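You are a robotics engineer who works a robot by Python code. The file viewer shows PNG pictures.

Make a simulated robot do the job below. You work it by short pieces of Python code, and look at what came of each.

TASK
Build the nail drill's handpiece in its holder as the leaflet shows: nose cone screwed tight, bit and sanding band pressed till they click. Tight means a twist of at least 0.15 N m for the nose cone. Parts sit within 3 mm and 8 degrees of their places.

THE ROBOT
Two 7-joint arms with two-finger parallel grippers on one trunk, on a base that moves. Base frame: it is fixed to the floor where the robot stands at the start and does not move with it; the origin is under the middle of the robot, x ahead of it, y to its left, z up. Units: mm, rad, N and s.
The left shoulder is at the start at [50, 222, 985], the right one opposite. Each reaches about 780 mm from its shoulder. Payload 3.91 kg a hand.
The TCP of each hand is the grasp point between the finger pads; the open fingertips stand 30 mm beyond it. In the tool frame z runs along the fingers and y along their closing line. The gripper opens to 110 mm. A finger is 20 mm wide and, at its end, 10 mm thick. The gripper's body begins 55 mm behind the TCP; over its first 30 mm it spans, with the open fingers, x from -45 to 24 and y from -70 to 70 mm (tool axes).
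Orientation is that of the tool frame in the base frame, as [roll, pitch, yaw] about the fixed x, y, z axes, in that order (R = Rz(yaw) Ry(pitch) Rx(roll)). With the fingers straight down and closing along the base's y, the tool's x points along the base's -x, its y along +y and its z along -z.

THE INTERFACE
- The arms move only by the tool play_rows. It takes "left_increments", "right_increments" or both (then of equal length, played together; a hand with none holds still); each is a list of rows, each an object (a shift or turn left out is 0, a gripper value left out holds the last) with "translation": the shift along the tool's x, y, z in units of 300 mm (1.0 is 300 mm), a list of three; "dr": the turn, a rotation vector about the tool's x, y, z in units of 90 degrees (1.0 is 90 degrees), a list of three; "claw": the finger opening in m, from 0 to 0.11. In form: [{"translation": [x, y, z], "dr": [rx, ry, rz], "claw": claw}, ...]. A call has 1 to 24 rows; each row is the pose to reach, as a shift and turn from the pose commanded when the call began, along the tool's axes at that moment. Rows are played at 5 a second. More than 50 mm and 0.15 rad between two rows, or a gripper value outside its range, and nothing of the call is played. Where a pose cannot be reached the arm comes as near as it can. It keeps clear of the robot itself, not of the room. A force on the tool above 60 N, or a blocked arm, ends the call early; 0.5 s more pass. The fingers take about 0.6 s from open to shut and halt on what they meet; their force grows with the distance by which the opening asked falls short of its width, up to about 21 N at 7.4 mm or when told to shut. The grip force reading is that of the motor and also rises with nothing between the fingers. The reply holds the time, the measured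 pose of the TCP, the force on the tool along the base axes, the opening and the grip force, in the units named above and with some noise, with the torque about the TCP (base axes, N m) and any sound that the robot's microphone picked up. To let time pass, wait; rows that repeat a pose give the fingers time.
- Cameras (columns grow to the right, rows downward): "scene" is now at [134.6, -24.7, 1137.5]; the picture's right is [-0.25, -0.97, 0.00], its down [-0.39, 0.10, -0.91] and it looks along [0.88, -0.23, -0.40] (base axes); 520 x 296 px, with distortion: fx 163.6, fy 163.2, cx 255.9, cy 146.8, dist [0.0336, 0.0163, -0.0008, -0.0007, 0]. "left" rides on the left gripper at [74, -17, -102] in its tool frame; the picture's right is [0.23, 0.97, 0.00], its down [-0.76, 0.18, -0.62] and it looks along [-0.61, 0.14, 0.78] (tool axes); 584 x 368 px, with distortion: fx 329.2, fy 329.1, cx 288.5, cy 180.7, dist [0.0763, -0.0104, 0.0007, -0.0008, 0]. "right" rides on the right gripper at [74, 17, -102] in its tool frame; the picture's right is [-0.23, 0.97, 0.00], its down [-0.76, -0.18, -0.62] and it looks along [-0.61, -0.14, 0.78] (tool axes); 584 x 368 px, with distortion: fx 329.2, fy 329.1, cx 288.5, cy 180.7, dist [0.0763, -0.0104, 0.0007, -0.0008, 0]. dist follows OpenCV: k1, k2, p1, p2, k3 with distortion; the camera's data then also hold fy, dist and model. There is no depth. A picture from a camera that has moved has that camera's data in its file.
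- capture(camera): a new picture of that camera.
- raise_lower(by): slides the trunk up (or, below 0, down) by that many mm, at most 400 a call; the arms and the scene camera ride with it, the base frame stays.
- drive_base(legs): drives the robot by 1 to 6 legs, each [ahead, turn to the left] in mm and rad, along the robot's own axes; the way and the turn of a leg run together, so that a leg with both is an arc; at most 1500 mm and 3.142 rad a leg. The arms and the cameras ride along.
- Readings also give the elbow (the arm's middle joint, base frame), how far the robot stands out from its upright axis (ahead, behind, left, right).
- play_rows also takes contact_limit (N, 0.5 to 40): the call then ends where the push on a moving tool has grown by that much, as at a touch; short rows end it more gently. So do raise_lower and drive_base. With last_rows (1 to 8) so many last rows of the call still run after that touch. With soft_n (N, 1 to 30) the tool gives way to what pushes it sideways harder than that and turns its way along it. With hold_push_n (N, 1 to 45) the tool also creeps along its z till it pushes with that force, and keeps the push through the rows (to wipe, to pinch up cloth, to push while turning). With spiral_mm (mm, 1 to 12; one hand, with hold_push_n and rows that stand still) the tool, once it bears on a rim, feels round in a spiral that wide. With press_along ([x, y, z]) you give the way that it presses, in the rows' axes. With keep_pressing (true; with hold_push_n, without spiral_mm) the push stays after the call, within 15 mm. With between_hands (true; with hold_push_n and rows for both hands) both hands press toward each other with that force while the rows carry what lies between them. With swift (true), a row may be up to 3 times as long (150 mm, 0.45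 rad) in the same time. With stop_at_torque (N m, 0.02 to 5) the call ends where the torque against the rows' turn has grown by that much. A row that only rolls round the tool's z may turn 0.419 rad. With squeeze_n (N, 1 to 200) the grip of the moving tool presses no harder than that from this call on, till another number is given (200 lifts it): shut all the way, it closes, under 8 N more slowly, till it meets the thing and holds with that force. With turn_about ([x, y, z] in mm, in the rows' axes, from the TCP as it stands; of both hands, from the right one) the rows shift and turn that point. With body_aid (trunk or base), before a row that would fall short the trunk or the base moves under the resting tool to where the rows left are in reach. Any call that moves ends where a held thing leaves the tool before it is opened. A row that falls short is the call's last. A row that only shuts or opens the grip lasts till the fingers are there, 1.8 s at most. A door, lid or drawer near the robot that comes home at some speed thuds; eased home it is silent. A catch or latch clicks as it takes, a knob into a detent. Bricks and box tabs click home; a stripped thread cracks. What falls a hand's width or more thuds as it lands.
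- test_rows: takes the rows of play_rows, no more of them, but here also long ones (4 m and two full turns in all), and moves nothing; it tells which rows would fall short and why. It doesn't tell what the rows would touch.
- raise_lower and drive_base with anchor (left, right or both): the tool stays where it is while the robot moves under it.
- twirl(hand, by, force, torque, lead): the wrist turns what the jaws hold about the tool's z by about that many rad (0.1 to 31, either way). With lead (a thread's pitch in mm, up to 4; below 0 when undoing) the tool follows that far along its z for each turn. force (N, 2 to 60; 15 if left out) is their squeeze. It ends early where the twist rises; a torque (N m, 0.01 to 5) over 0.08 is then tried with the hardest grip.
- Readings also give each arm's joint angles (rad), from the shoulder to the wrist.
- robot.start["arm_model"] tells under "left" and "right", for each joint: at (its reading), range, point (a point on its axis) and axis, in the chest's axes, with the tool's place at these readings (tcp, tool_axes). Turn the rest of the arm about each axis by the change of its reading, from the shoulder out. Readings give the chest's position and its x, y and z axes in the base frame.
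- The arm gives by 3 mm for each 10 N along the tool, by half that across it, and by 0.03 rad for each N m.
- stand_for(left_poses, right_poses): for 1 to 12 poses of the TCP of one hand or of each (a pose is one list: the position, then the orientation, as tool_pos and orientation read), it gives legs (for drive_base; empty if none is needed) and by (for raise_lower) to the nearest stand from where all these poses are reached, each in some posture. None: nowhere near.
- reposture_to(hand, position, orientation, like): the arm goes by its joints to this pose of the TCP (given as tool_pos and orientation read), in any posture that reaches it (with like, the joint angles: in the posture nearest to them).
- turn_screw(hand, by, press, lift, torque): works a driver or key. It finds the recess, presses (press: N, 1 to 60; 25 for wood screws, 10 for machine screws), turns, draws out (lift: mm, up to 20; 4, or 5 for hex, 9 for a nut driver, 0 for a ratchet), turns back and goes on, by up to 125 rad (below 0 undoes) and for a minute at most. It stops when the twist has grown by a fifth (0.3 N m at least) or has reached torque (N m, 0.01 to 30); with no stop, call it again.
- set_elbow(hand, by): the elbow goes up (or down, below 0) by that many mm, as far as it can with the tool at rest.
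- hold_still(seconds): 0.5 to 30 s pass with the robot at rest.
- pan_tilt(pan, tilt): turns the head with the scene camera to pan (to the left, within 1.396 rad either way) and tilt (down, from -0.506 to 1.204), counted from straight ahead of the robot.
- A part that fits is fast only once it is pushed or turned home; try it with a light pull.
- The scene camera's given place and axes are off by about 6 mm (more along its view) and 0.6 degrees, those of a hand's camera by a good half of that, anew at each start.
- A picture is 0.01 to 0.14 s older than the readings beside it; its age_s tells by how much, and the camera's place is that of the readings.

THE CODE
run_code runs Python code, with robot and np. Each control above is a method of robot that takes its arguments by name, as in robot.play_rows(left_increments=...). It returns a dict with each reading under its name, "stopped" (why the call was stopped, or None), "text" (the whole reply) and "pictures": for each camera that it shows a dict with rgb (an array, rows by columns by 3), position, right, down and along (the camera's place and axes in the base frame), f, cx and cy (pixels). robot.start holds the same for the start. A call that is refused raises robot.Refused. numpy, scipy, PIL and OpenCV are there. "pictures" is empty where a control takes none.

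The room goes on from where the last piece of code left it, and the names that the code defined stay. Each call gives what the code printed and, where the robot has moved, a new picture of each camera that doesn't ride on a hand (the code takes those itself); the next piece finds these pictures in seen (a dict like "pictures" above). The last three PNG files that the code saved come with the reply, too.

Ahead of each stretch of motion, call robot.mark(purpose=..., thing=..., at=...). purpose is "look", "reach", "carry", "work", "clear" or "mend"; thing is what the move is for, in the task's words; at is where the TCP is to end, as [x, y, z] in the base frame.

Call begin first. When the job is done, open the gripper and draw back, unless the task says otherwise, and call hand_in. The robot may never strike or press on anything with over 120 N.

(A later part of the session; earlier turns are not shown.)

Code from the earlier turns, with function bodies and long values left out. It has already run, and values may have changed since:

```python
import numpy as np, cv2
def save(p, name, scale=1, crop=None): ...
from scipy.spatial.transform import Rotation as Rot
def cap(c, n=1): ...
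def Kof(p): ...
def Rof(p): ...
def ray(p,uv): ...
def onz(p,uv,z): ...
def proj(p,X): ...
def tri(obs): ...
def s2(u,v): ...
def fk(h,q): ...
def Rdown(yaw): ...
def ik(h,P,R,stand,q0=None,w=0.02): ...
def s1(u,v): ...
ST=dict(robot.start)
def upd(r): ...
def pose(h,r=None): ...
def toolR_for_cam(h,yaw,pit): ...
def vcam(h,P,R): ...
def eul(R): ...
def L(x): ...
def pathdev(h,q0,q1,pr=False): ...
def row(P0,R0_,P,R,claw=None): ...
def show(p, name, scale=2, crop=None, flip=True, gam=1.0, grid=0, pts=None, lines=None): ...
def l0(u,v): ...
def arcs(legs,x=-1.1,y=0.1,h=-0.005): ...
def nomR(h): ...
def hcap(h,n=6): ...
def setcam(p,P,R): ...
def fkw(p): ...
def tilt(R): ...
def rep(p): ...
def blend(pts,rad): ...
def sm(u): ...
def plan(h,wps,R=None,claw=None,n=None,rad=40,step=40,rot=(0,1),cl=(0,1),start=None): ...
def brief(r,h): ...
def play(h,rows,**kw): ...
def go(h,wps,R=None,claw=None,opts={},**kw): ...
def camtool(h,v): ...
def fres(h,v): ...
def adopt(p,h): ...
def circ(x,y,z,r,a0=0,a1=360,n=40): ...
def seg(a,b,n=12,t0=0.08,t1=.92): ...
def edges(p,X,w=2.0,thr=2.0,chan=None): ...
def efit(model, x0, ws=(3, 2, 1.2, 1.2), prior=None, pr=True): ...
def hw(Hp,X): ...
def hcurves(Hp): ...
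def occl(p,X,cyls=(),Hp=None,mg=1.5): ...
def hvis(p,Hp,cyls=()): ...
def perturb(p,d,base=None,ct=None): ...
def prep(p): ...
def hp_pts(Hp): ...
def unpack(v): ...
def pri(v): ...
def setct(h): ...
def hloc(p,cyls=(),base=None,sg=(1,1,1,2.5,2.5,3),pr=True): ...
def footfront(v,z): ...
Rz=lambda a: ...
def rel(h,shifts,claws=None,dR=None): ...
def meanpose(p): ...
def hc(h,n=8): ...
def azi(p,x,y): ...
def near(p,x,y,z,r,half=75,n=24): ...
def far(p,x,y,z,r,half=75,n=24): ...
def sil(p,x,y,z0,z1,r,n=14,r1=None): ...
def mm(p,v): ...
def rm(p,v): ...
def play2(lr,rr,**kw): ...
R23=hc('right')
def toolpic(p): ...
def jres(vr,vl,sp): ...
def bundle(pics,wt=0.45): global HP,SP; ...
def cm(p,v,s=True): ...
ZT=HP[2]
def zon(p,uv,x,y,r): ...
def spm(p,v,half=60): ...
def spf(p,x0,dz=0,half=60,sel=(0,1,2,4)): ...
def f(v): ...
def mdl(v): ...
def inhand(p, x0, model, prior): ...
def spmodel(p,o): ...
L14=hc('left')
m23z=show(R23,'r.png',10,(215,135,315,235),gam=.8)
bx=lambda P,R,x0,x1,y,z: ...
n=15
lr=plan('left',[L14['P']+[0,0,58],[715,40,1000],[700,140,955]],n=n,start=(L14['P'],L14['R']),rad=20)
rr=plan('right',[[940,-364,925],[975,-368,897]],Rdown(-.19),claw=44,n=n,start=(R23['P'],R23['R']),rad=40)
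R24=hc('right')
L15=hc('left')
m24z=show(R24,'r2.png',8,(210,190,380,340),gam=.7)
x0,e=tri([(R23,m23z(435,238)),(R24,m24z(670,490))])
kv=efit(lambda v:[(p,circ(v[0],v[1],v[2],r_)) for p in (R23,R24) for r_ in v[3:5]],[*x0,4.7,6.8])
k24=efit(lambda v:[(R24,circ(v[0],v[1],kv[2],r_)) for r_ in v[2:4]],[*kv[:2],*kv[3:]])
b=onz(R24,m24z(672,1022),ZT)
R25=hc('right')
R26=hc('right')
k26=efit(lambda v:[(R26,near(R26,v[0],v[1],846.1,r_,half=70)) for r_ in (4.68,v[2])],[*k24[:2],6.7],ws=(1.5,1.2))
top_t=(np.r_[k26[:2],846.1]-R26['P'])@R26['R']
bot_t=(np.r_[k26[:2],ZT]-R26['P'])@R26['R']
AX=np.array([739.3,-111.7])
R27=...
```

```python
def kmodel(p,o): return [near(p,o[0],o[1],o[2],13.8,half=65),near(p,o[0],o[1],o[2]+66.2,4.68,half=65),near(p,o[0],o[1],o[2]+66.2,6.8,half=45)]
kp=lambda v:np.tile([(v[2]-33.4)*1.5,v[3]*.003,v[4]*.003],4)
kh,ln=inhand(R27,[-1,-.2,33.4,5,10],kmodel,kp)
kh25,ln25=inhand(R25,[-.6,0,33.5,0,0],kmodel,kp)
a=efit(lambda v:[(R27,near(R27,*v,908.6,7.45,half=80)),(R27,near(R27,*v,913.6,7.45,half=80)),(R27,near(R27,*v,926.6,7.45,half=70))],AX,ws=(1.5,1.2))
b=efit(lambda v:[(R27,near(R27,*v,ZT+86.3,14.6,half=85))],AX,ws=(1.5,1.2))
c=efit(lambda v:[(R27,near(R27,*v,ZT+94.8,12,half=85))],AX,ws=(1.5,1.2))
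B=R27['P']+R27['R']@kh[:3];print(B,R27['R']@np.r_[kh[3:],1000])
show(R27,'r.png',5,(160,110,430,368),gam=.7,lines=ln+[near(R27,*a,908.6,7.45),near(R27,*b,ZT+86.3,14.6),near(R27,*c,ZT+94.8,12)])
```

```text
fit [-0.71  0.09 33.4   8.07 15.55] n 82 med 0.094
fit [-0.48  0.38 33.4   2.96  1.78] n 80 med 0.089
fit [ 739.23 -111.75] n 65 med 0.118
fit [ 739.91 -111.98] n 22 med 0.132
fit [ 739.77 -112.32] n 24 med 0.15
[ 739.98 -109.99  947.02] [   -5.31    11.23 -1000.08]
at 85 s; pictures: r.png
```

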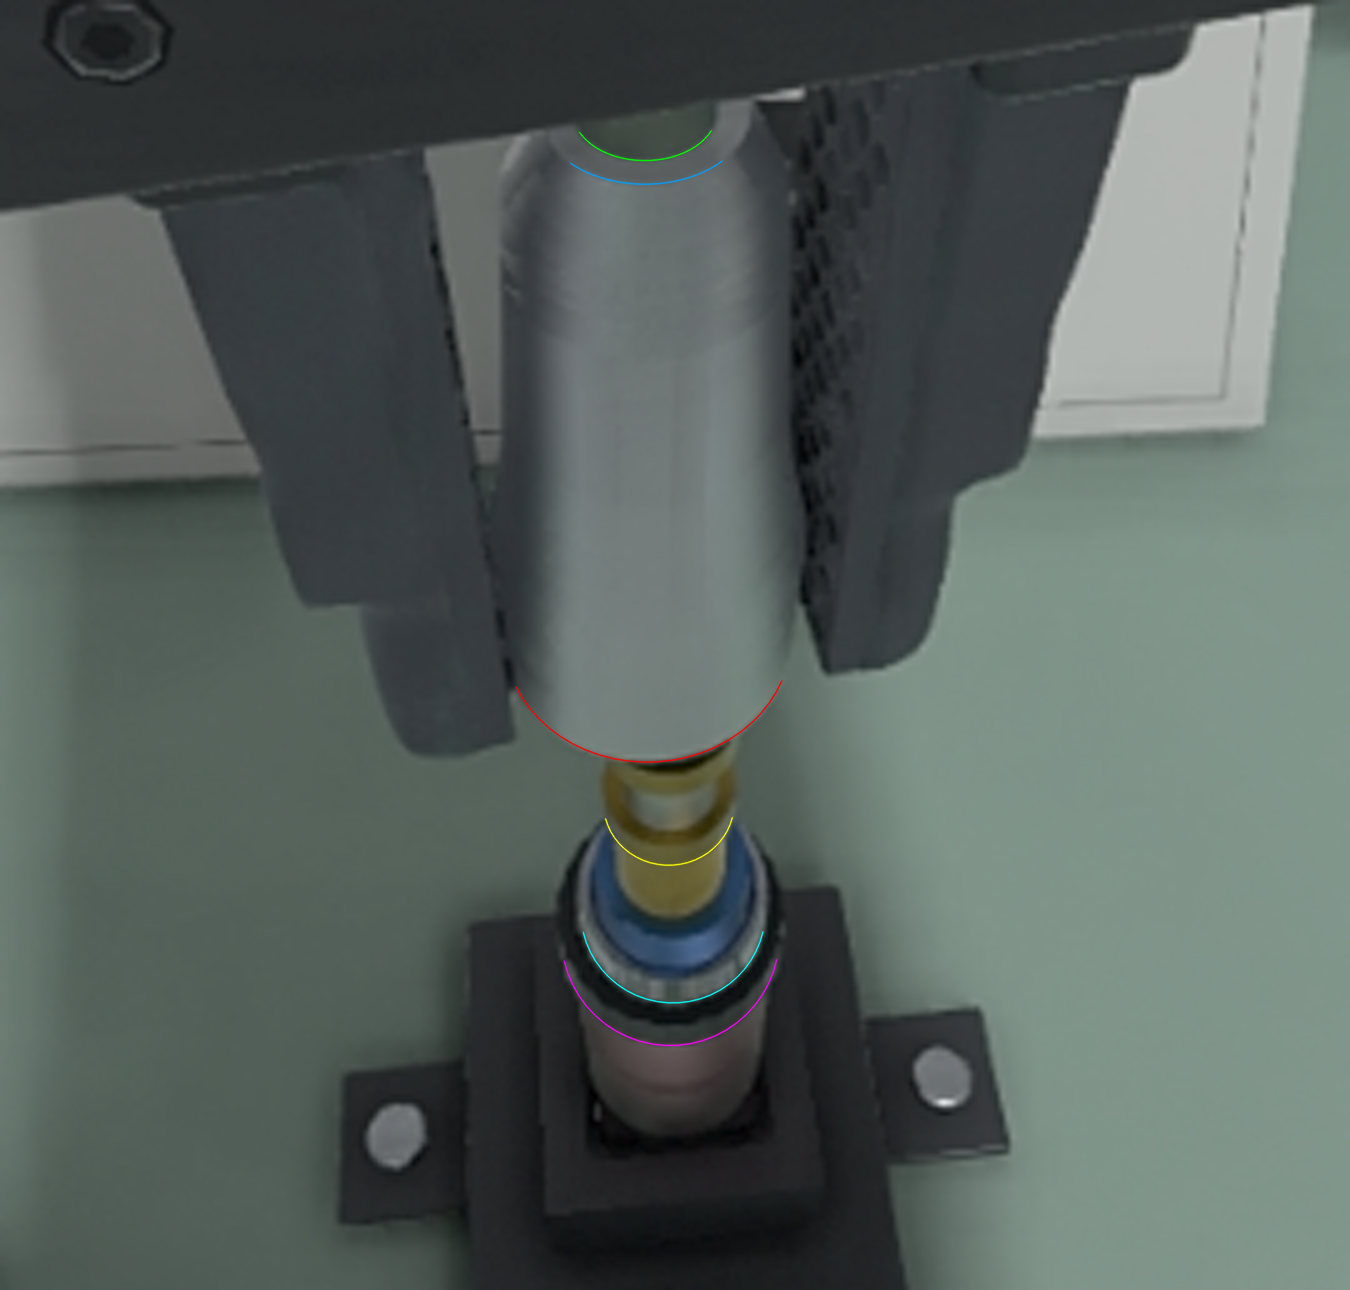

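```python
AX=np.array([739.7,-112.0]);d=np.array([-0.2,-1.6,0])
r=play('right',rel('right',[d+[0,0,-z] for z in (5,10,15,20,25,30,35,40,45,50,55,59)]),contact_limit=3)
R28=hc('right');ln=hloc(R28,[(AX[0],AX[1],800,960,16)]);print(R28['P'],tilt(R28['R']))
kh,ln=inhand(R28,kh,kmodel,kp);B=R28['P']+R28['R']@kh[:3];print(B,R28['R']@np.r_[kh[3:],1000])
b=efit(lambda v:[(R28,near(R28,*v,ZT+86.3,14.6,half=85))],AX,ws=(1.5,1.2))
c=efit(lambda v:[(R28,near(R28,*v,ZT+94.8,12,half=70))],AX,ws=(1.5,1.2))
show(R28,'r.png',5,(160,110,430,368),gam=.7,lines=ln+[near(R28,*b,ZT+86.3,14.6),near(R28,*c,ZT+94.8,12)])
```

```text
t 87.8 right [740.1, -112.3, 934.7] [ 2.  -2.6 -2.6] F [0.5, -0.9, 0.1] T [0.01, -0.01, 0.01] gap 27.1 grip 20.9 | stop: stopped in row 11 (right hand): the force on the tool changed by as much as was asked; the commanded pose now lies on the row's line, as far along as the tool got ["right joints allow a turn about the tool's z of: [5.236, -1.396]", "stopped in row 11 (right hand): the force on the tool changed by as much as was asked; the commanded pose now lies on the row's line, as far along as the tool got"]
right pose [ 739.29 -112.45  935.  ] [ 2.7 -3.4 -3.9] gap 27.1
fit [ 0.14  0.15 -0.18 -0.81 -0.25 -0.46] n 224 med 0.097
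[ 739.43 -112.3   934.82] [ 2.9 -4.2 -4.3]
fit [-0.62  0.13 33.39  5.21 26.36] n 58 med 0.167
[ 740.14 -112.32  901.43] [   -2.15    22.15 -1000.11]
fit [ 739.85 -112.04] n 22 med 0.099
fit [ 739.85 -112.45] n 23 med 0.148
at 88 s; pictures: scene, r.png
```

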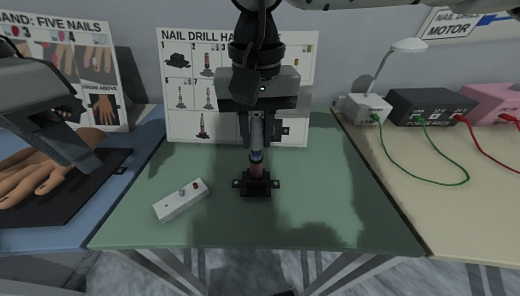

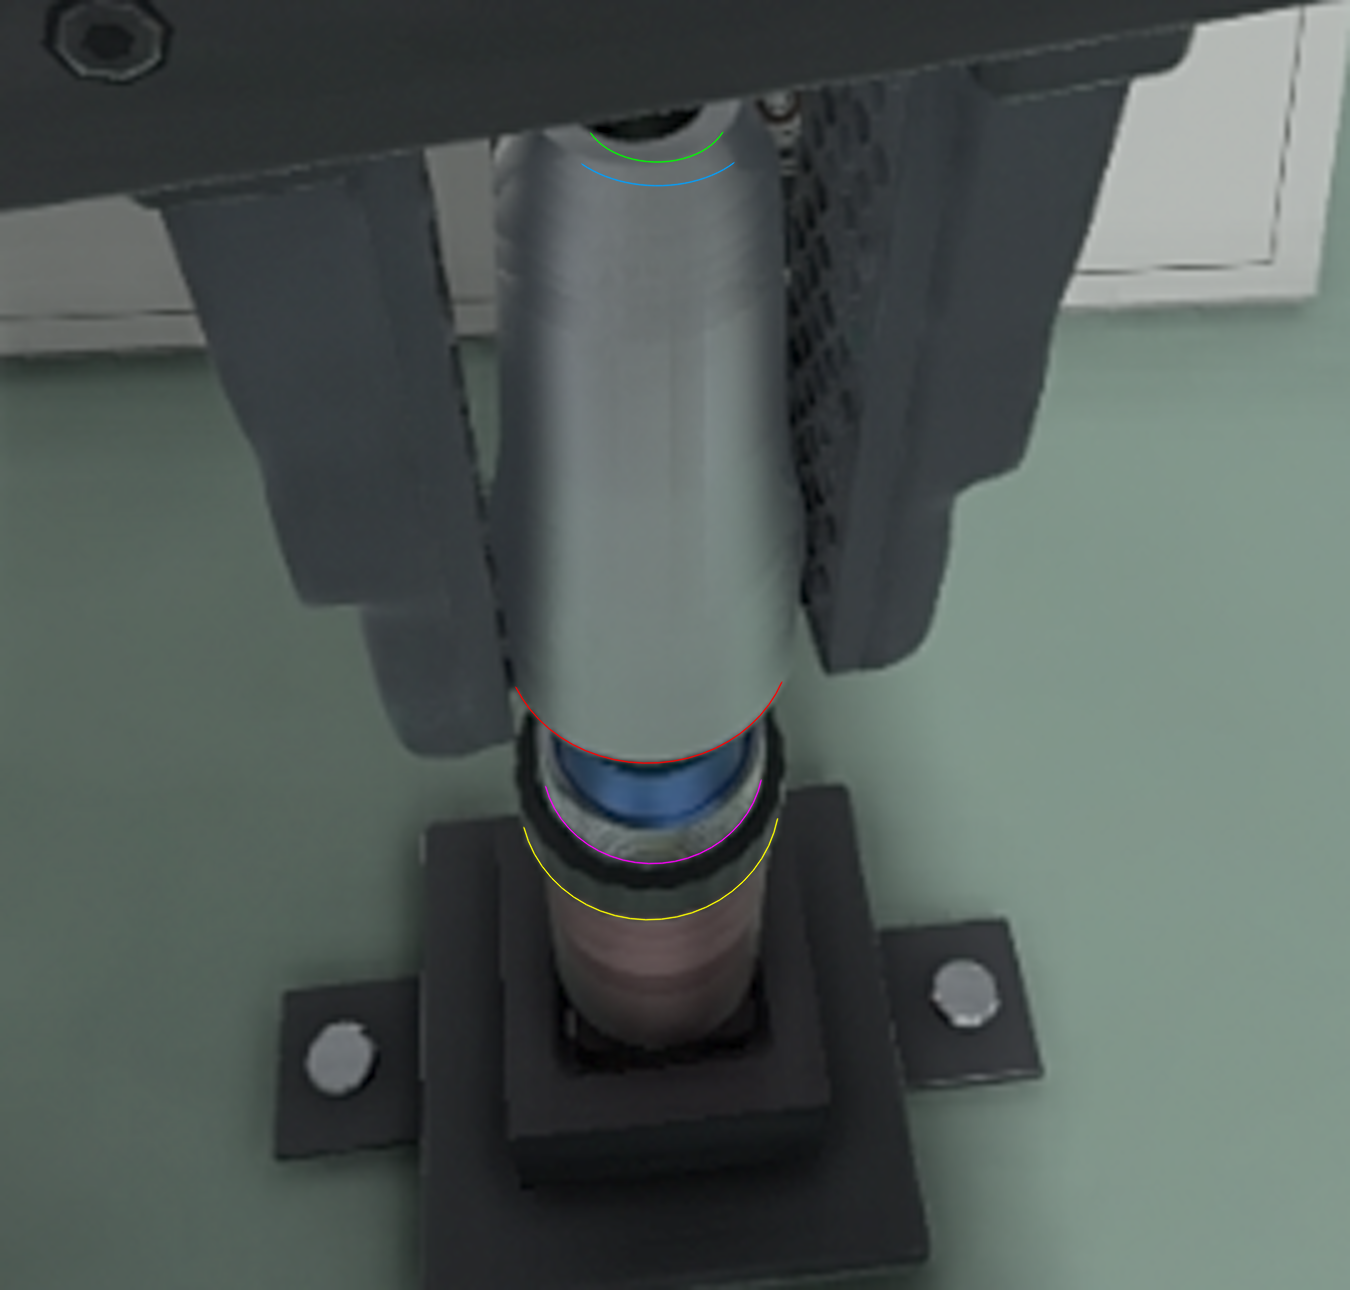

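```python
kh,ln=inhand(R28,[-.6,.1,33.4,38,10],kmodel,kp);B=R28['P']+R28['R']@kh[:3];ax=-R28['R']@np.r_[kh[3:]/1000,1];print(B,ax*1000,'axis at 30:',B+30*ax,'top',B+66*ax)
kh2,ln=inhand(R28,kh,kmodel,lambda v:np.tile([(v[2]-33.4)*.1,v[3]*.001,v[4]*.001],4))
mo_=efit(lambda v:[(R28,near(R28,*v,ZT+110,9.4,half=45))],AX,ws=(1.5,1.2))
show(R28,'r.png',7,(220,120,360,310),gam=.7,lines=ln+[near(R28,*mo_,ZT+110,9.4,half=45)])
S6=cap('scene',8);show(S6,'s.png',12,(225,95,290,200),flip=False,gam=.7)
```

```text
fit [-0.45  0.08 33.38 36.67 10.57] n 81 med 0.1
[ 739.98 -112.37  901.43] [  33.67   -6.49 1000.14] axis at 30: [ 740.99 -112.56  931.44] top [ 742.2  -112.8   967.44]
fit [ 0.06  0.17 32.07 25.02  8.26] n 81 med 0.085
fit [ 739.95 -112.28] n 20 med 0.265
at 88 s; pictures: r.png, s.png
```

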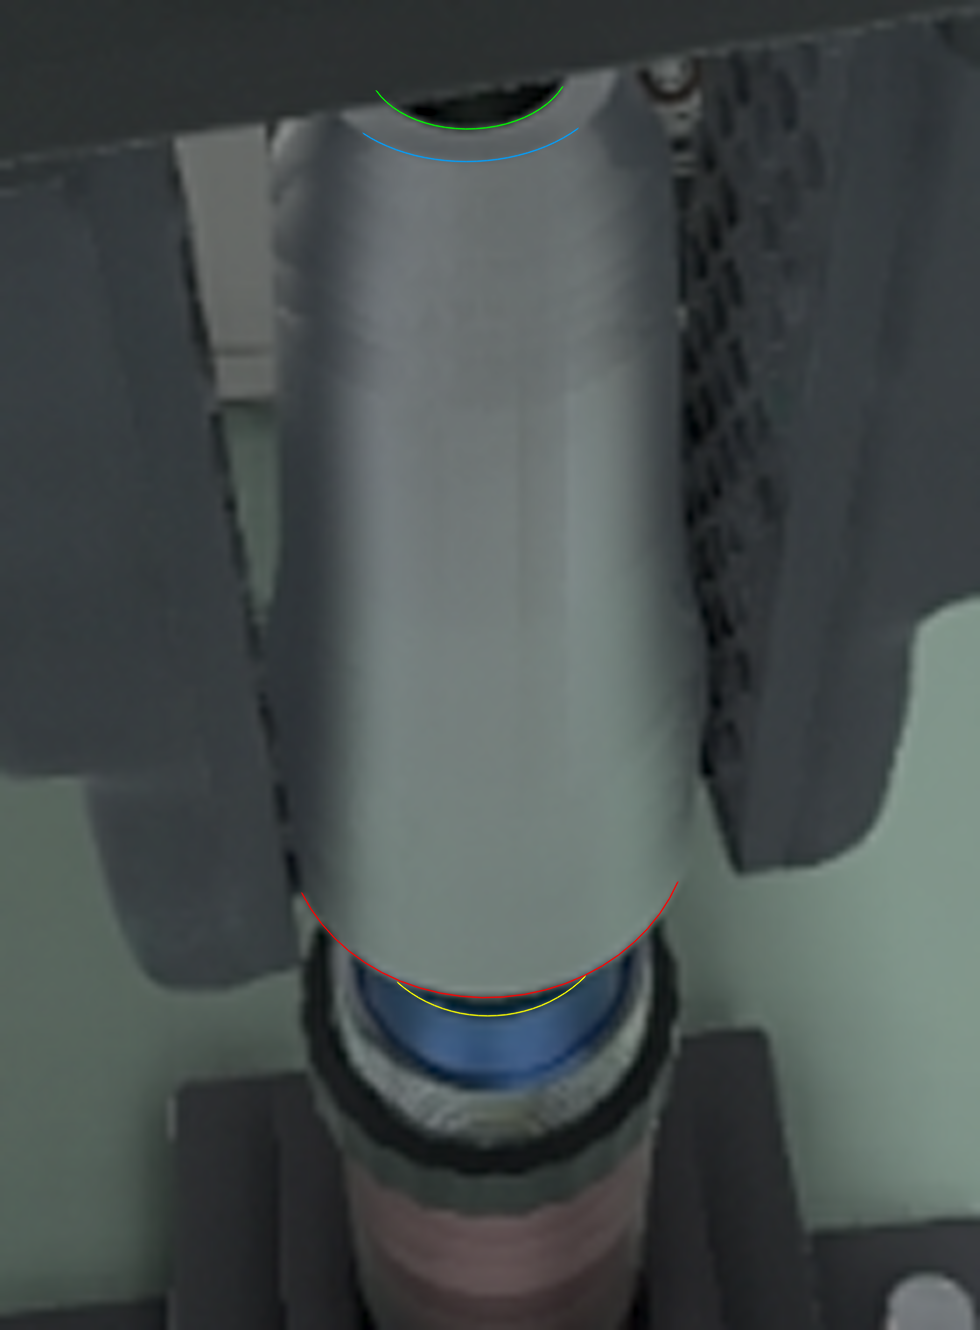

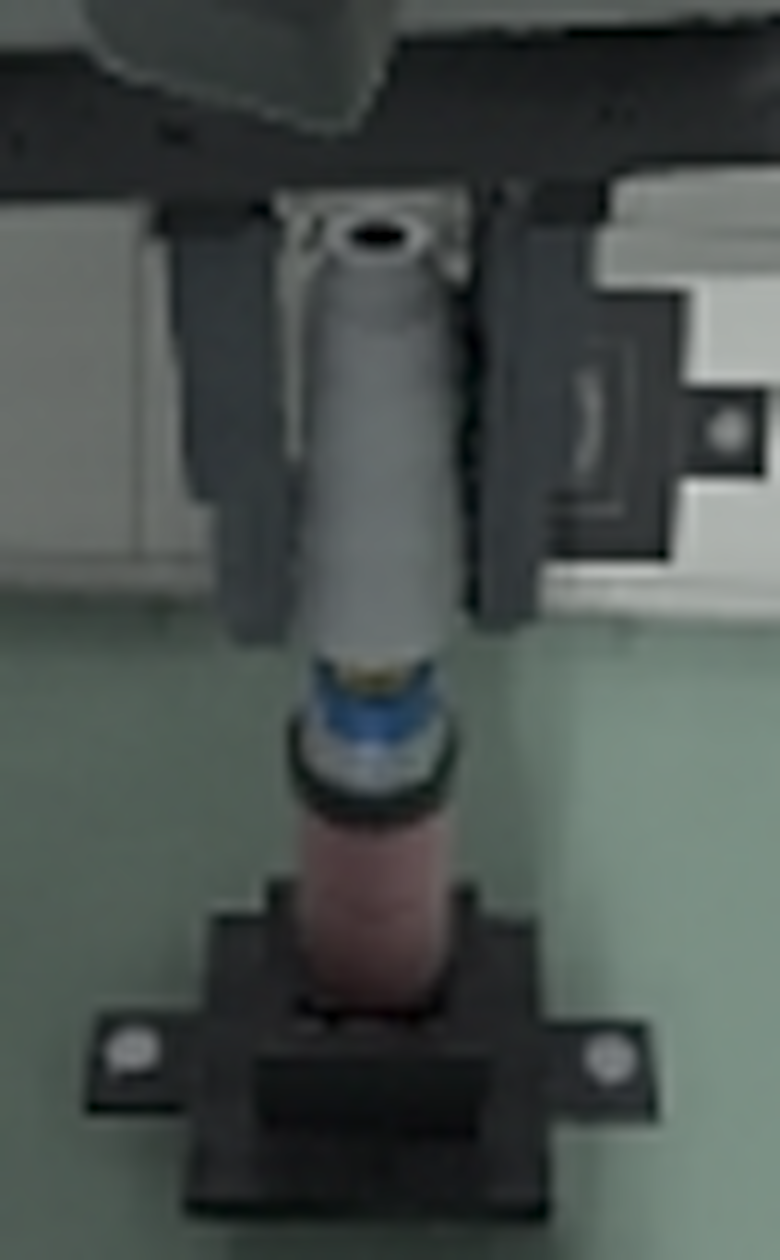

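```python
def correct(p,B,ax,Bt,frac=1.0):
    dR=Rot.from_rotvec(np.cross(ax/np.linalg.norm(ax),[0,0,1])*frac).as_matrix()
    return np.array(Bt)+dR@(p['P']-B)-p['P'],dR
d,dR=correct(R28,B,ax,[739.4,-111.85,B[2]+2.5]);print(d,Rot.from_matrix(dR).as_rotvec()*1000)
robot.mark(purpose='mend',thing='nose cone',at=L(R28['P']+d))
play('right',rel('right',[d,d],dR=dR))
def conestate(x0):
    p=hc('right');hloc(p,[(AX[0],AX[1],800,965,16)],pr=False)
    k,ln=inhand(p,x0,kmodel,kp);B=p['P']+p['R']@k[:3];ax=-p['R']@np.r_[k[3:]/1000,1];print('tool',p['P'],tilt(p['R']),'base',B,ax*1000,'axis at 30:',B+30*ax,'top',B+66*ax)
    show(p,'r.png',6,(200,115,390,320),gam=.7,lines=ln);return p,k,B,ax
R29,kh,B,ax=conestate(kh)
```

```text
[-1.7   0.73  2.46] [ -6.49 -33.65   0.  ]
t 88.6 right [737.2, -113.0, 936.9] [38.  -8.7 -3.9] F [0.0, 0.0, -0.2] T [0.03, 0.01, -0.01] gap 27.1 grip 21.1 | stop: None ["right joints allow a turn about the tool's z of: [5.236, -1.396]"]
right pose [ 736.92 -112.09  937.73] [38.2 -7.7 -4.2] gap 27.1
fit [-0.46  0.08 33.39 36.72 10.44] n 81 med 0.094
tool [ 736.83 -111.93  937.51] [37.8 -8.6 -3.7] base [ 738.55 -112.13  904.17] [  -1.14   -1.99 1000.73] axis at 30: [ 738.52 -112.19  934.19] top [ 738.48 -112.26  970.22]
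at 89 s; pictures: scene, r.png
```

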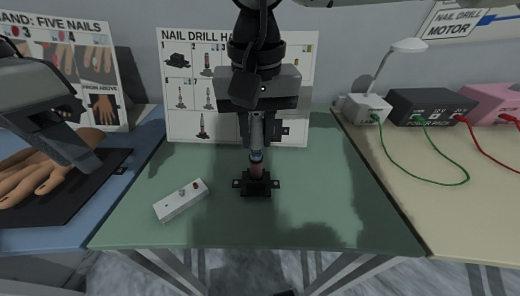

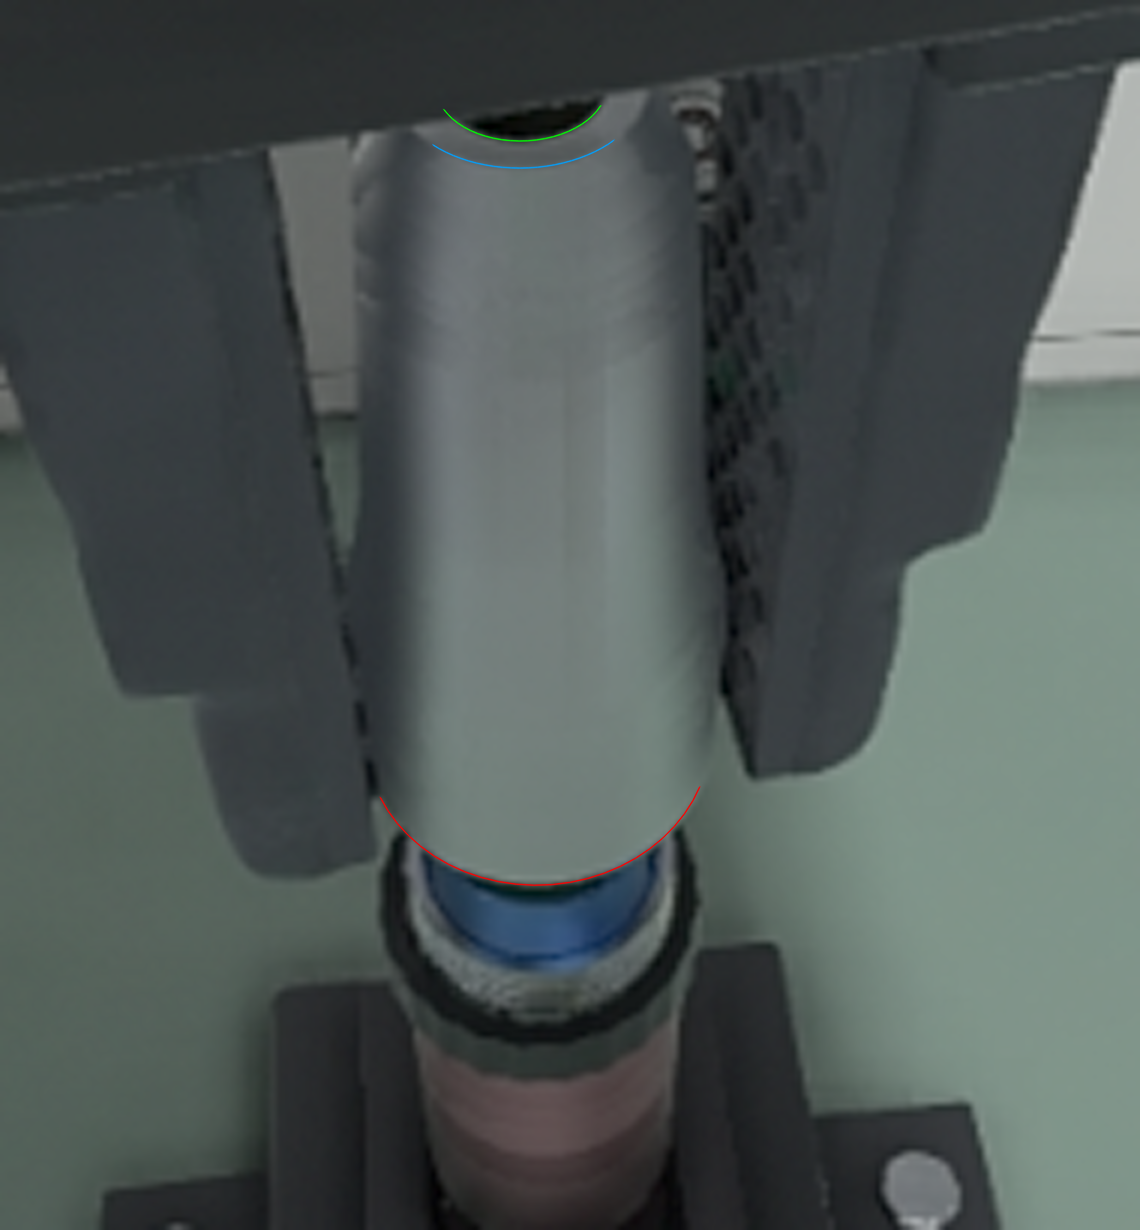

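```python
robot.mark(purpose='carry',thing='nose cone',at=[738,-112,914])
d=np.array([0.4,0.3,0])
r=play('right',rel('right',[d+[0,0,-z] for z in (2,3.5,5,7,10,14,18,21,23,25,27,29,31,33)]),contact_limit=3)
R30,kh,B,ax=conestate(kh)
```

```text
t 91.3 right [737.5, -111.4, 915.2] [38.  -8.7 -3.9] F [0.8, -0.8, -0.3] T [-0.02, 0.0, 0.0] gap 27.1 grip 21.0 | stop: stopped in row 11 (right hand): the force on the tool changed by as much as was asked; the commanded pose now lies on the row's line, as far along as the tool got ["right joints allow a turn about the tool's z of: [5.236, -1.396]", "stopped in row 11 (right hand): the force on the tool changed by as much as was asked; the commanded pose now lies on the row's line, as far along as the tool got"]
right pose [ 737.47 -110.87  915.14] [37.1 -7.5 -4.6] gap 27.1
fit [-0.31 -0.05 33.38 41.48  5.39] n 76 med 0.102
tool [ 737.47 -110.84  914.82] [38.2 -7.7 -4.5] base [ 739.05 -111.14  881.48] [   3.27    2.19 1000.87] axis at 30: [ 739.15 -111.08  911.5 ] top [ 739.27 -111.    947.54]
at 91 s; pictures: scene, r.png
```

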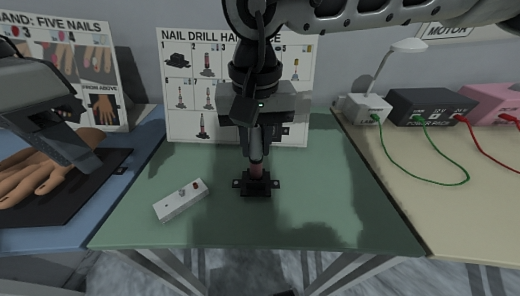

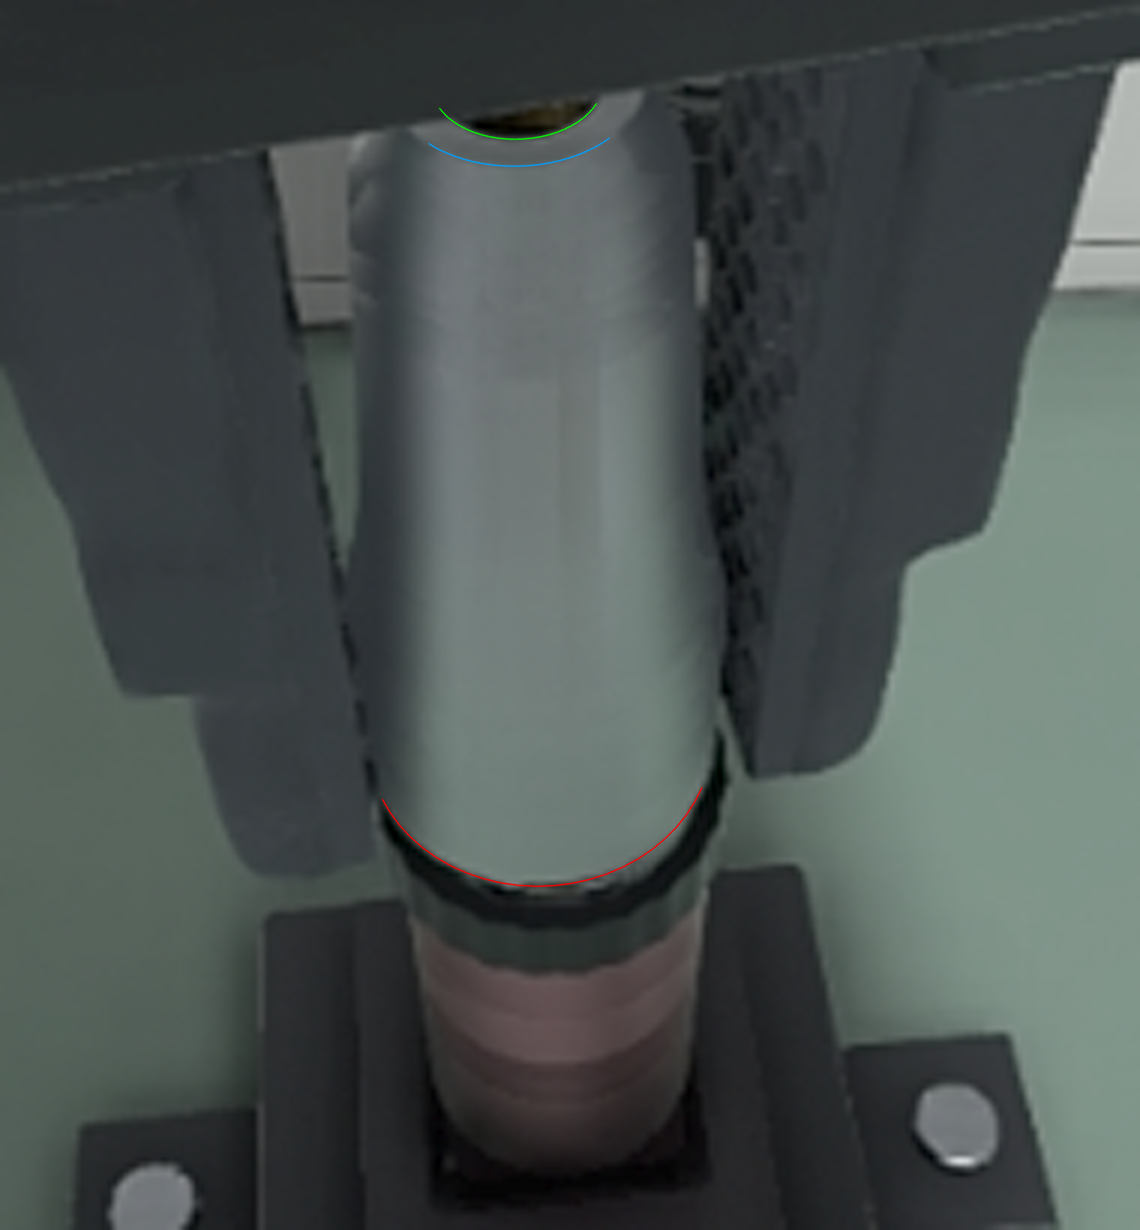

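```python
def neck(p):
    b=efit(lambda v:[(p,near(p,*v,ZT+86.3,14.6,half=75))],AX,ws=(2,1.2));return b
b=neck(R30)
d=np.r_[(np.array([739.85,-112.2])-B[:2])*.8,0];print(d)
r=play('right',rel('right',[d+[0,0,-z] for z in (0,1.5,3,4.5,6,8)]),contact_limit=4)
R31,kh,B,ax=conestate(kh);b=neck(R31)
```

```text
fit [ 739.63 -112.06] n 22 med 0.184
[ 0.64 -0.85  0.  ]
t 93.3 right [738.3, -112.1, 910.5] [38.  -8.7 -3.9] F [1.1, -0.1, 0.3] T [-0.01, 0.0, 0.03] gap 27.1 grip 21.1 | stop: stopped in row 6 (right hand): the force on the tool changed by as much as was asked; the commanded pose now lies on the row's line, as far along as the tool got ["right joints allow a turn about the tool's z of: [5.236, -1.396]", "stopped in row 6 (right hand): the force on the tool changed by as much as was asked; the commanded pose now lies on the row's line, as far along as the tool got"]
right pose [ 738.16 -111.4   910.66] [38.8 -7.7 -4.8] gap 27.1
fit [-0.19  0.04 33.38 49.38  5.41] n 81 med 0.113
tool [ 737.94 -111.64  910.39] [39.2 -8.7 -4.2] base [ 739.44 -111.9   877.04] [  10.16    3.13 1001.18] axis at 30: [ 739.74 -111.8   907.07] top [ 740.11 -111.69  943.11]
fit [ 739.57 -111.64] n 21 med 0.215
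at 93 s; pictures: scene, r.png
```

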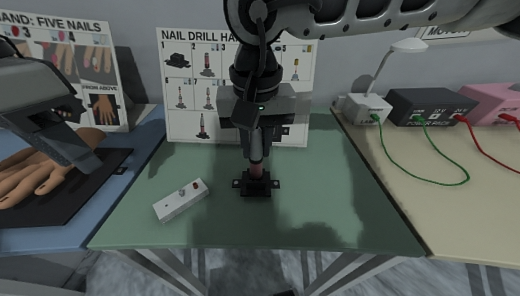

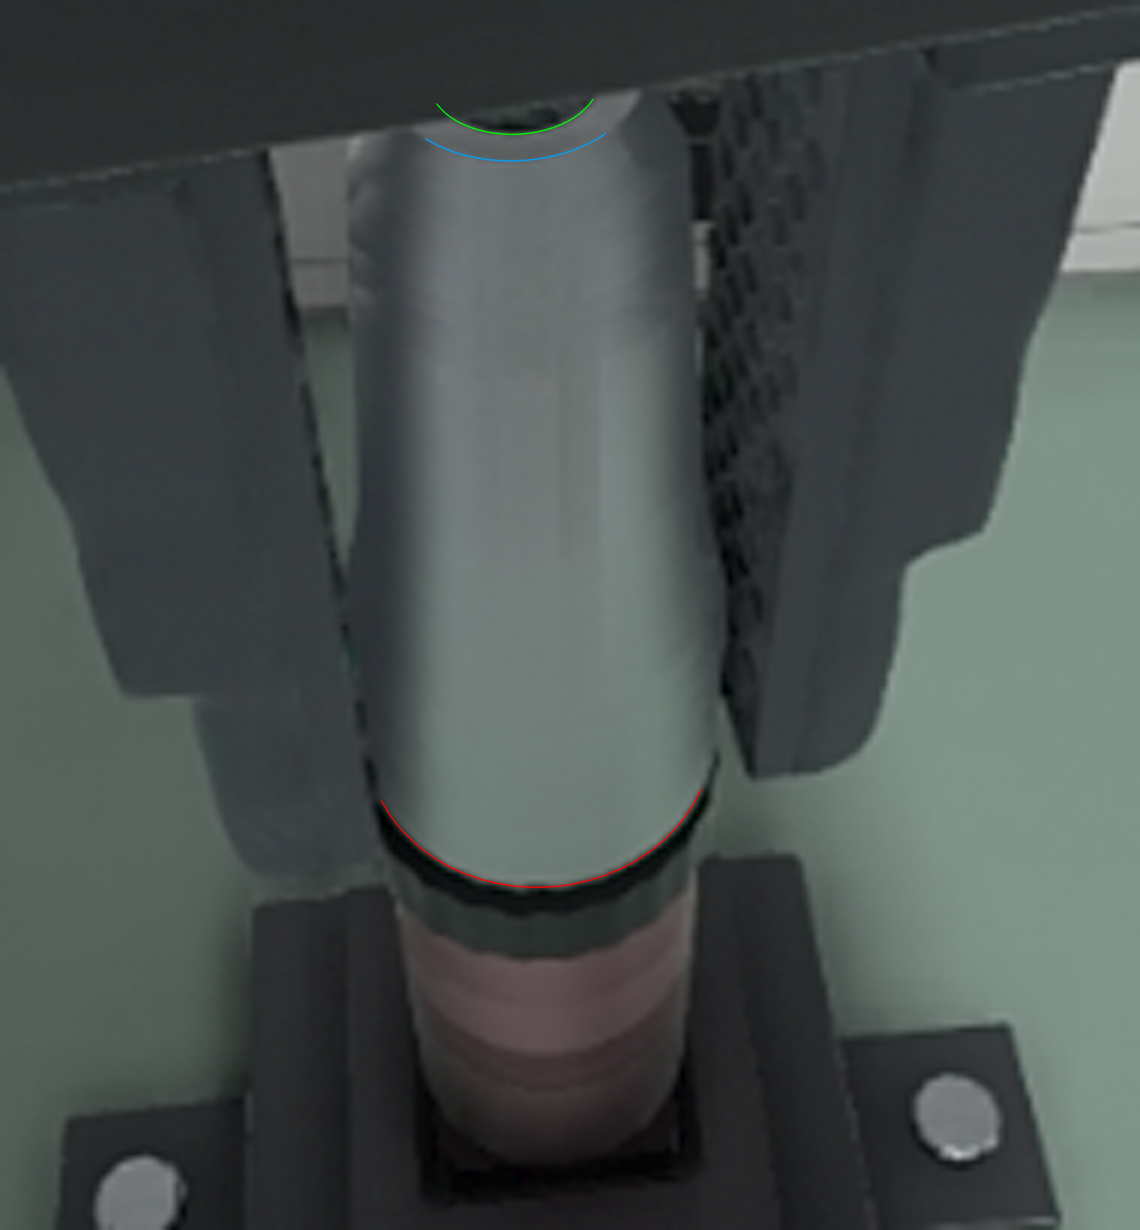

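```python
robot.mark(purpose='work',thing='nose cone',at=[739.8,-112.0,909])
d,dR=correct(R31,R31['P']+R31['R']@np.array([0,0,25]),-R31['R'][:,2],[739.6,-112.0,R31['P'][2]-25+1.2],frac=.9);print(d)
rows=rel('right',[[0,0,0]],[34])+rel('right',[d,d],dR=dR)
play('right',rows)
R32=hc('right');hloc(R32,[(AX[0],AX[1],800,965,16)]);print(R32['P'],tilt(R32['R']),'grip point',R32['P']+R32['R']@np.array([0,0,22]))
def conefit(p,x0,zs=1.5):
    z0=x0[2];k,ln=inhand(p,x0,kmodel,lambda v:np.tile([(v[2]-z0)*zs,v[3]*.003,v[4]*.003],4));B=p['P']+p['R']@k[:3];ax=-p['R']@np.r_[k[3:]/1000,1];print('base',B,ax*1000,'top',B+66.2*ax)
    show(p,'r.png',6,(200,115,390,320),gam=.7,lines=ln);return k,B,ax
k32,B32,ax32=conefit(R32,np.r_[(B-R32['P'])@R32['R'],(-ax@R32['R'])[:2]*1000])
S7=cap('scene',10);show(S7,'s.png',14,(230,110,285,185),flip=False,gam=.7)
```

```text
[ 1.56 -0.34  1.2 ]
t 94.2 right [737.9, -112.1, 911.9] [ 1.  -3.6 -3.6] F [-0.6, -0.1, 0.1] T [0.0, 0.01, -0.03] gap 34.1 grip 0.1 | stop: None ["right joints allow a turn about the tool's z of: [5.236, -1.396]"]
right pose [ 738.47 -112.1   911.5 ] [ 1.5 -3.6 -4.3] gap 34.1
fit [ 0.98  0.41 -0.22 -0.3  -1.64 -0.57] n 227 med 0.113
[ 739.45 -111.7   911.28] [ 3.2 -3.9 -4.9] grip point [ 739.52 -111.78  889.28]
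fit [-0.53 -0.48 34.23 16.49  5.74] n 83 med 0.081
base [ 740.09 -112.32  877.05] [  13.28   -1.92 1000.06] top [ 740.97 -112.44  943.25]
at 94 s; pictures: scene, r.png, s.png
```

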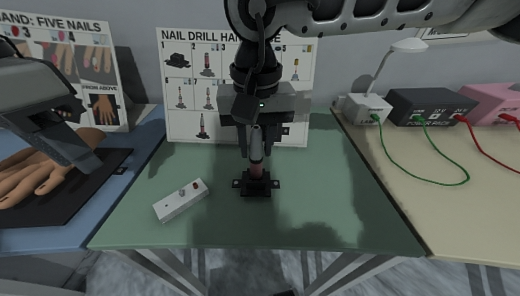

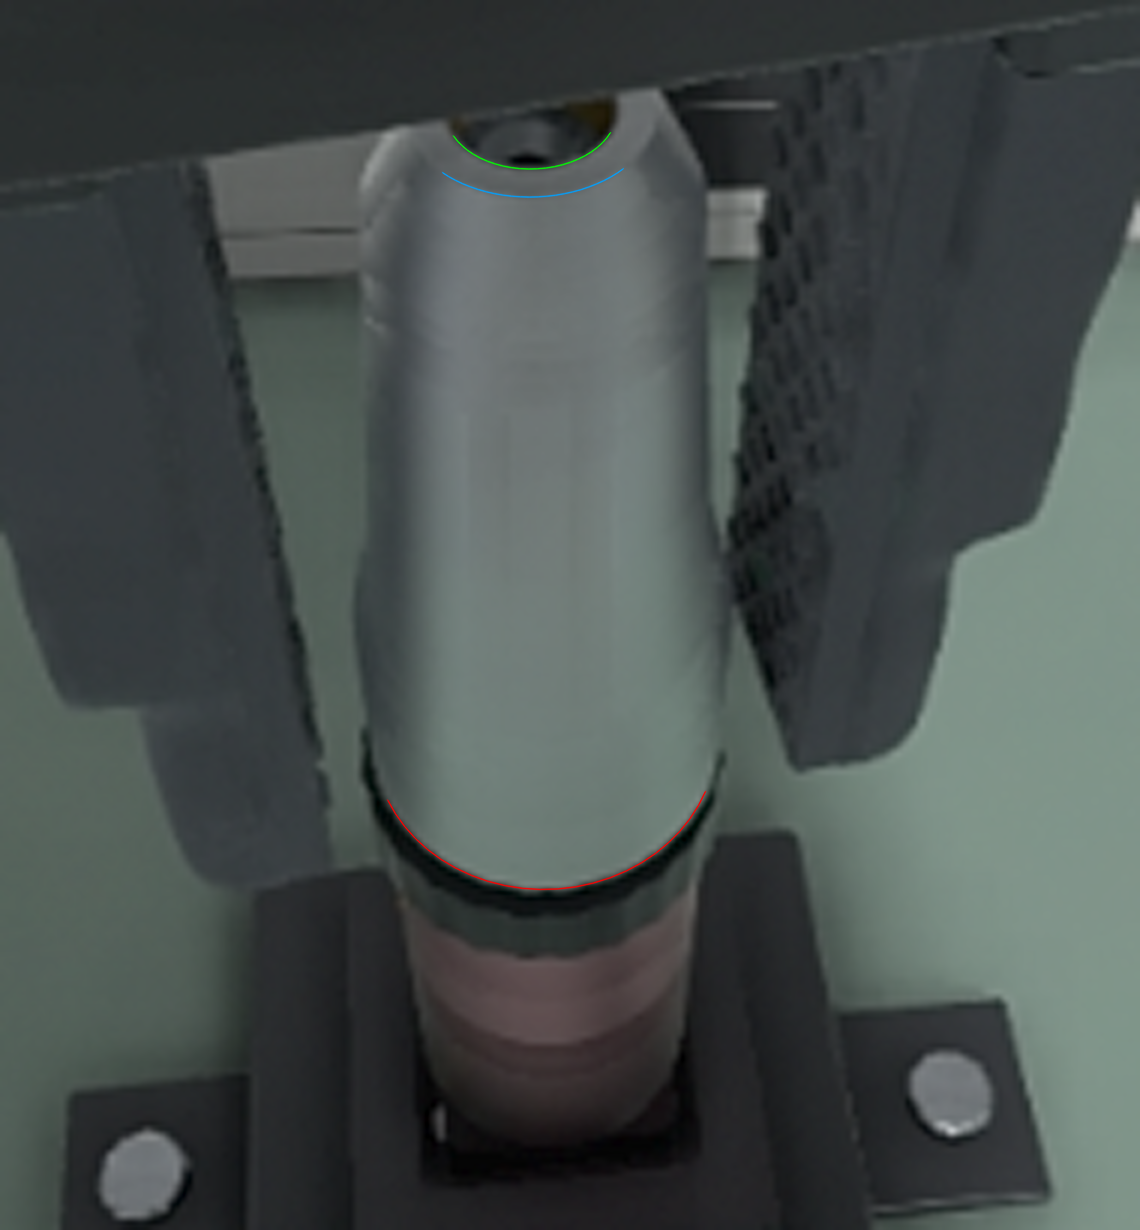

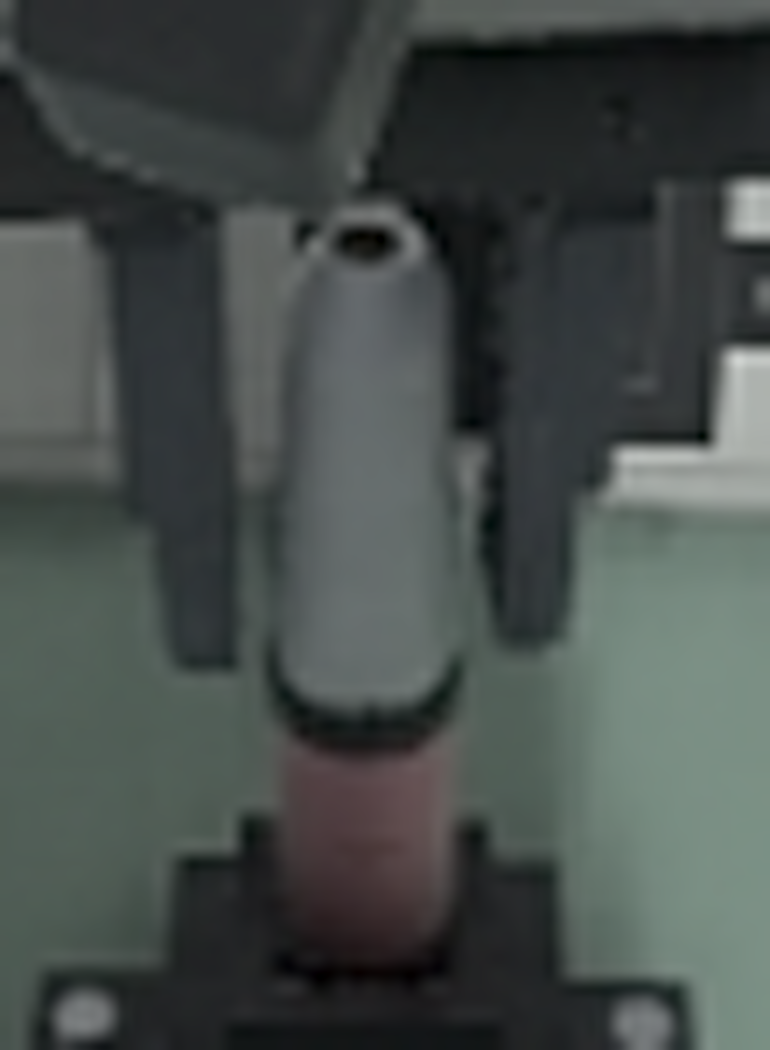

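```python
r=upd(robot.twirl(hand='right',by=16,force=18,torque=0.25,lead=1.2));brief(r,'right')
R33=hc('right');hloc(R33,[(AX[0],AX[1],800,965,16)]);print(R33['P'],tilt(R33['R']))
show(R33,'r.png',6,(200,115,390,320),gam=.7,lines=[near(R33,740,-112.1,874,13.8),near(R33,740,-112.1,940.2,4.68)])
S8=cap('scene',10);show(S8,'s.png',14,(230,110,285,185),flip=False,gam=.7)
```

```text
t 127.0 right [738.2, -110.8, 909.0] [   0.8    2.5 2841.6] F [0.9, -0.5, -0.2] T [0.01, -0.01, 0.0] gap 42.4 grip 0.1 | stop: None ['fingers rolled: 16.005', 'strokes: 6']
right pose [ 738.13 -111.37  909.1 ] [   0.9    2.8 2839.2] gap 42.4
fit [ 1.2   0.36 -0.3  -4.4   0.31  1.62] n 218 med 0.194
[ 739.34 -111.01  908.8 ] [   0.5   -1.6 2840.9]
at 127 s; pictures: scene, r.png, s.png
```

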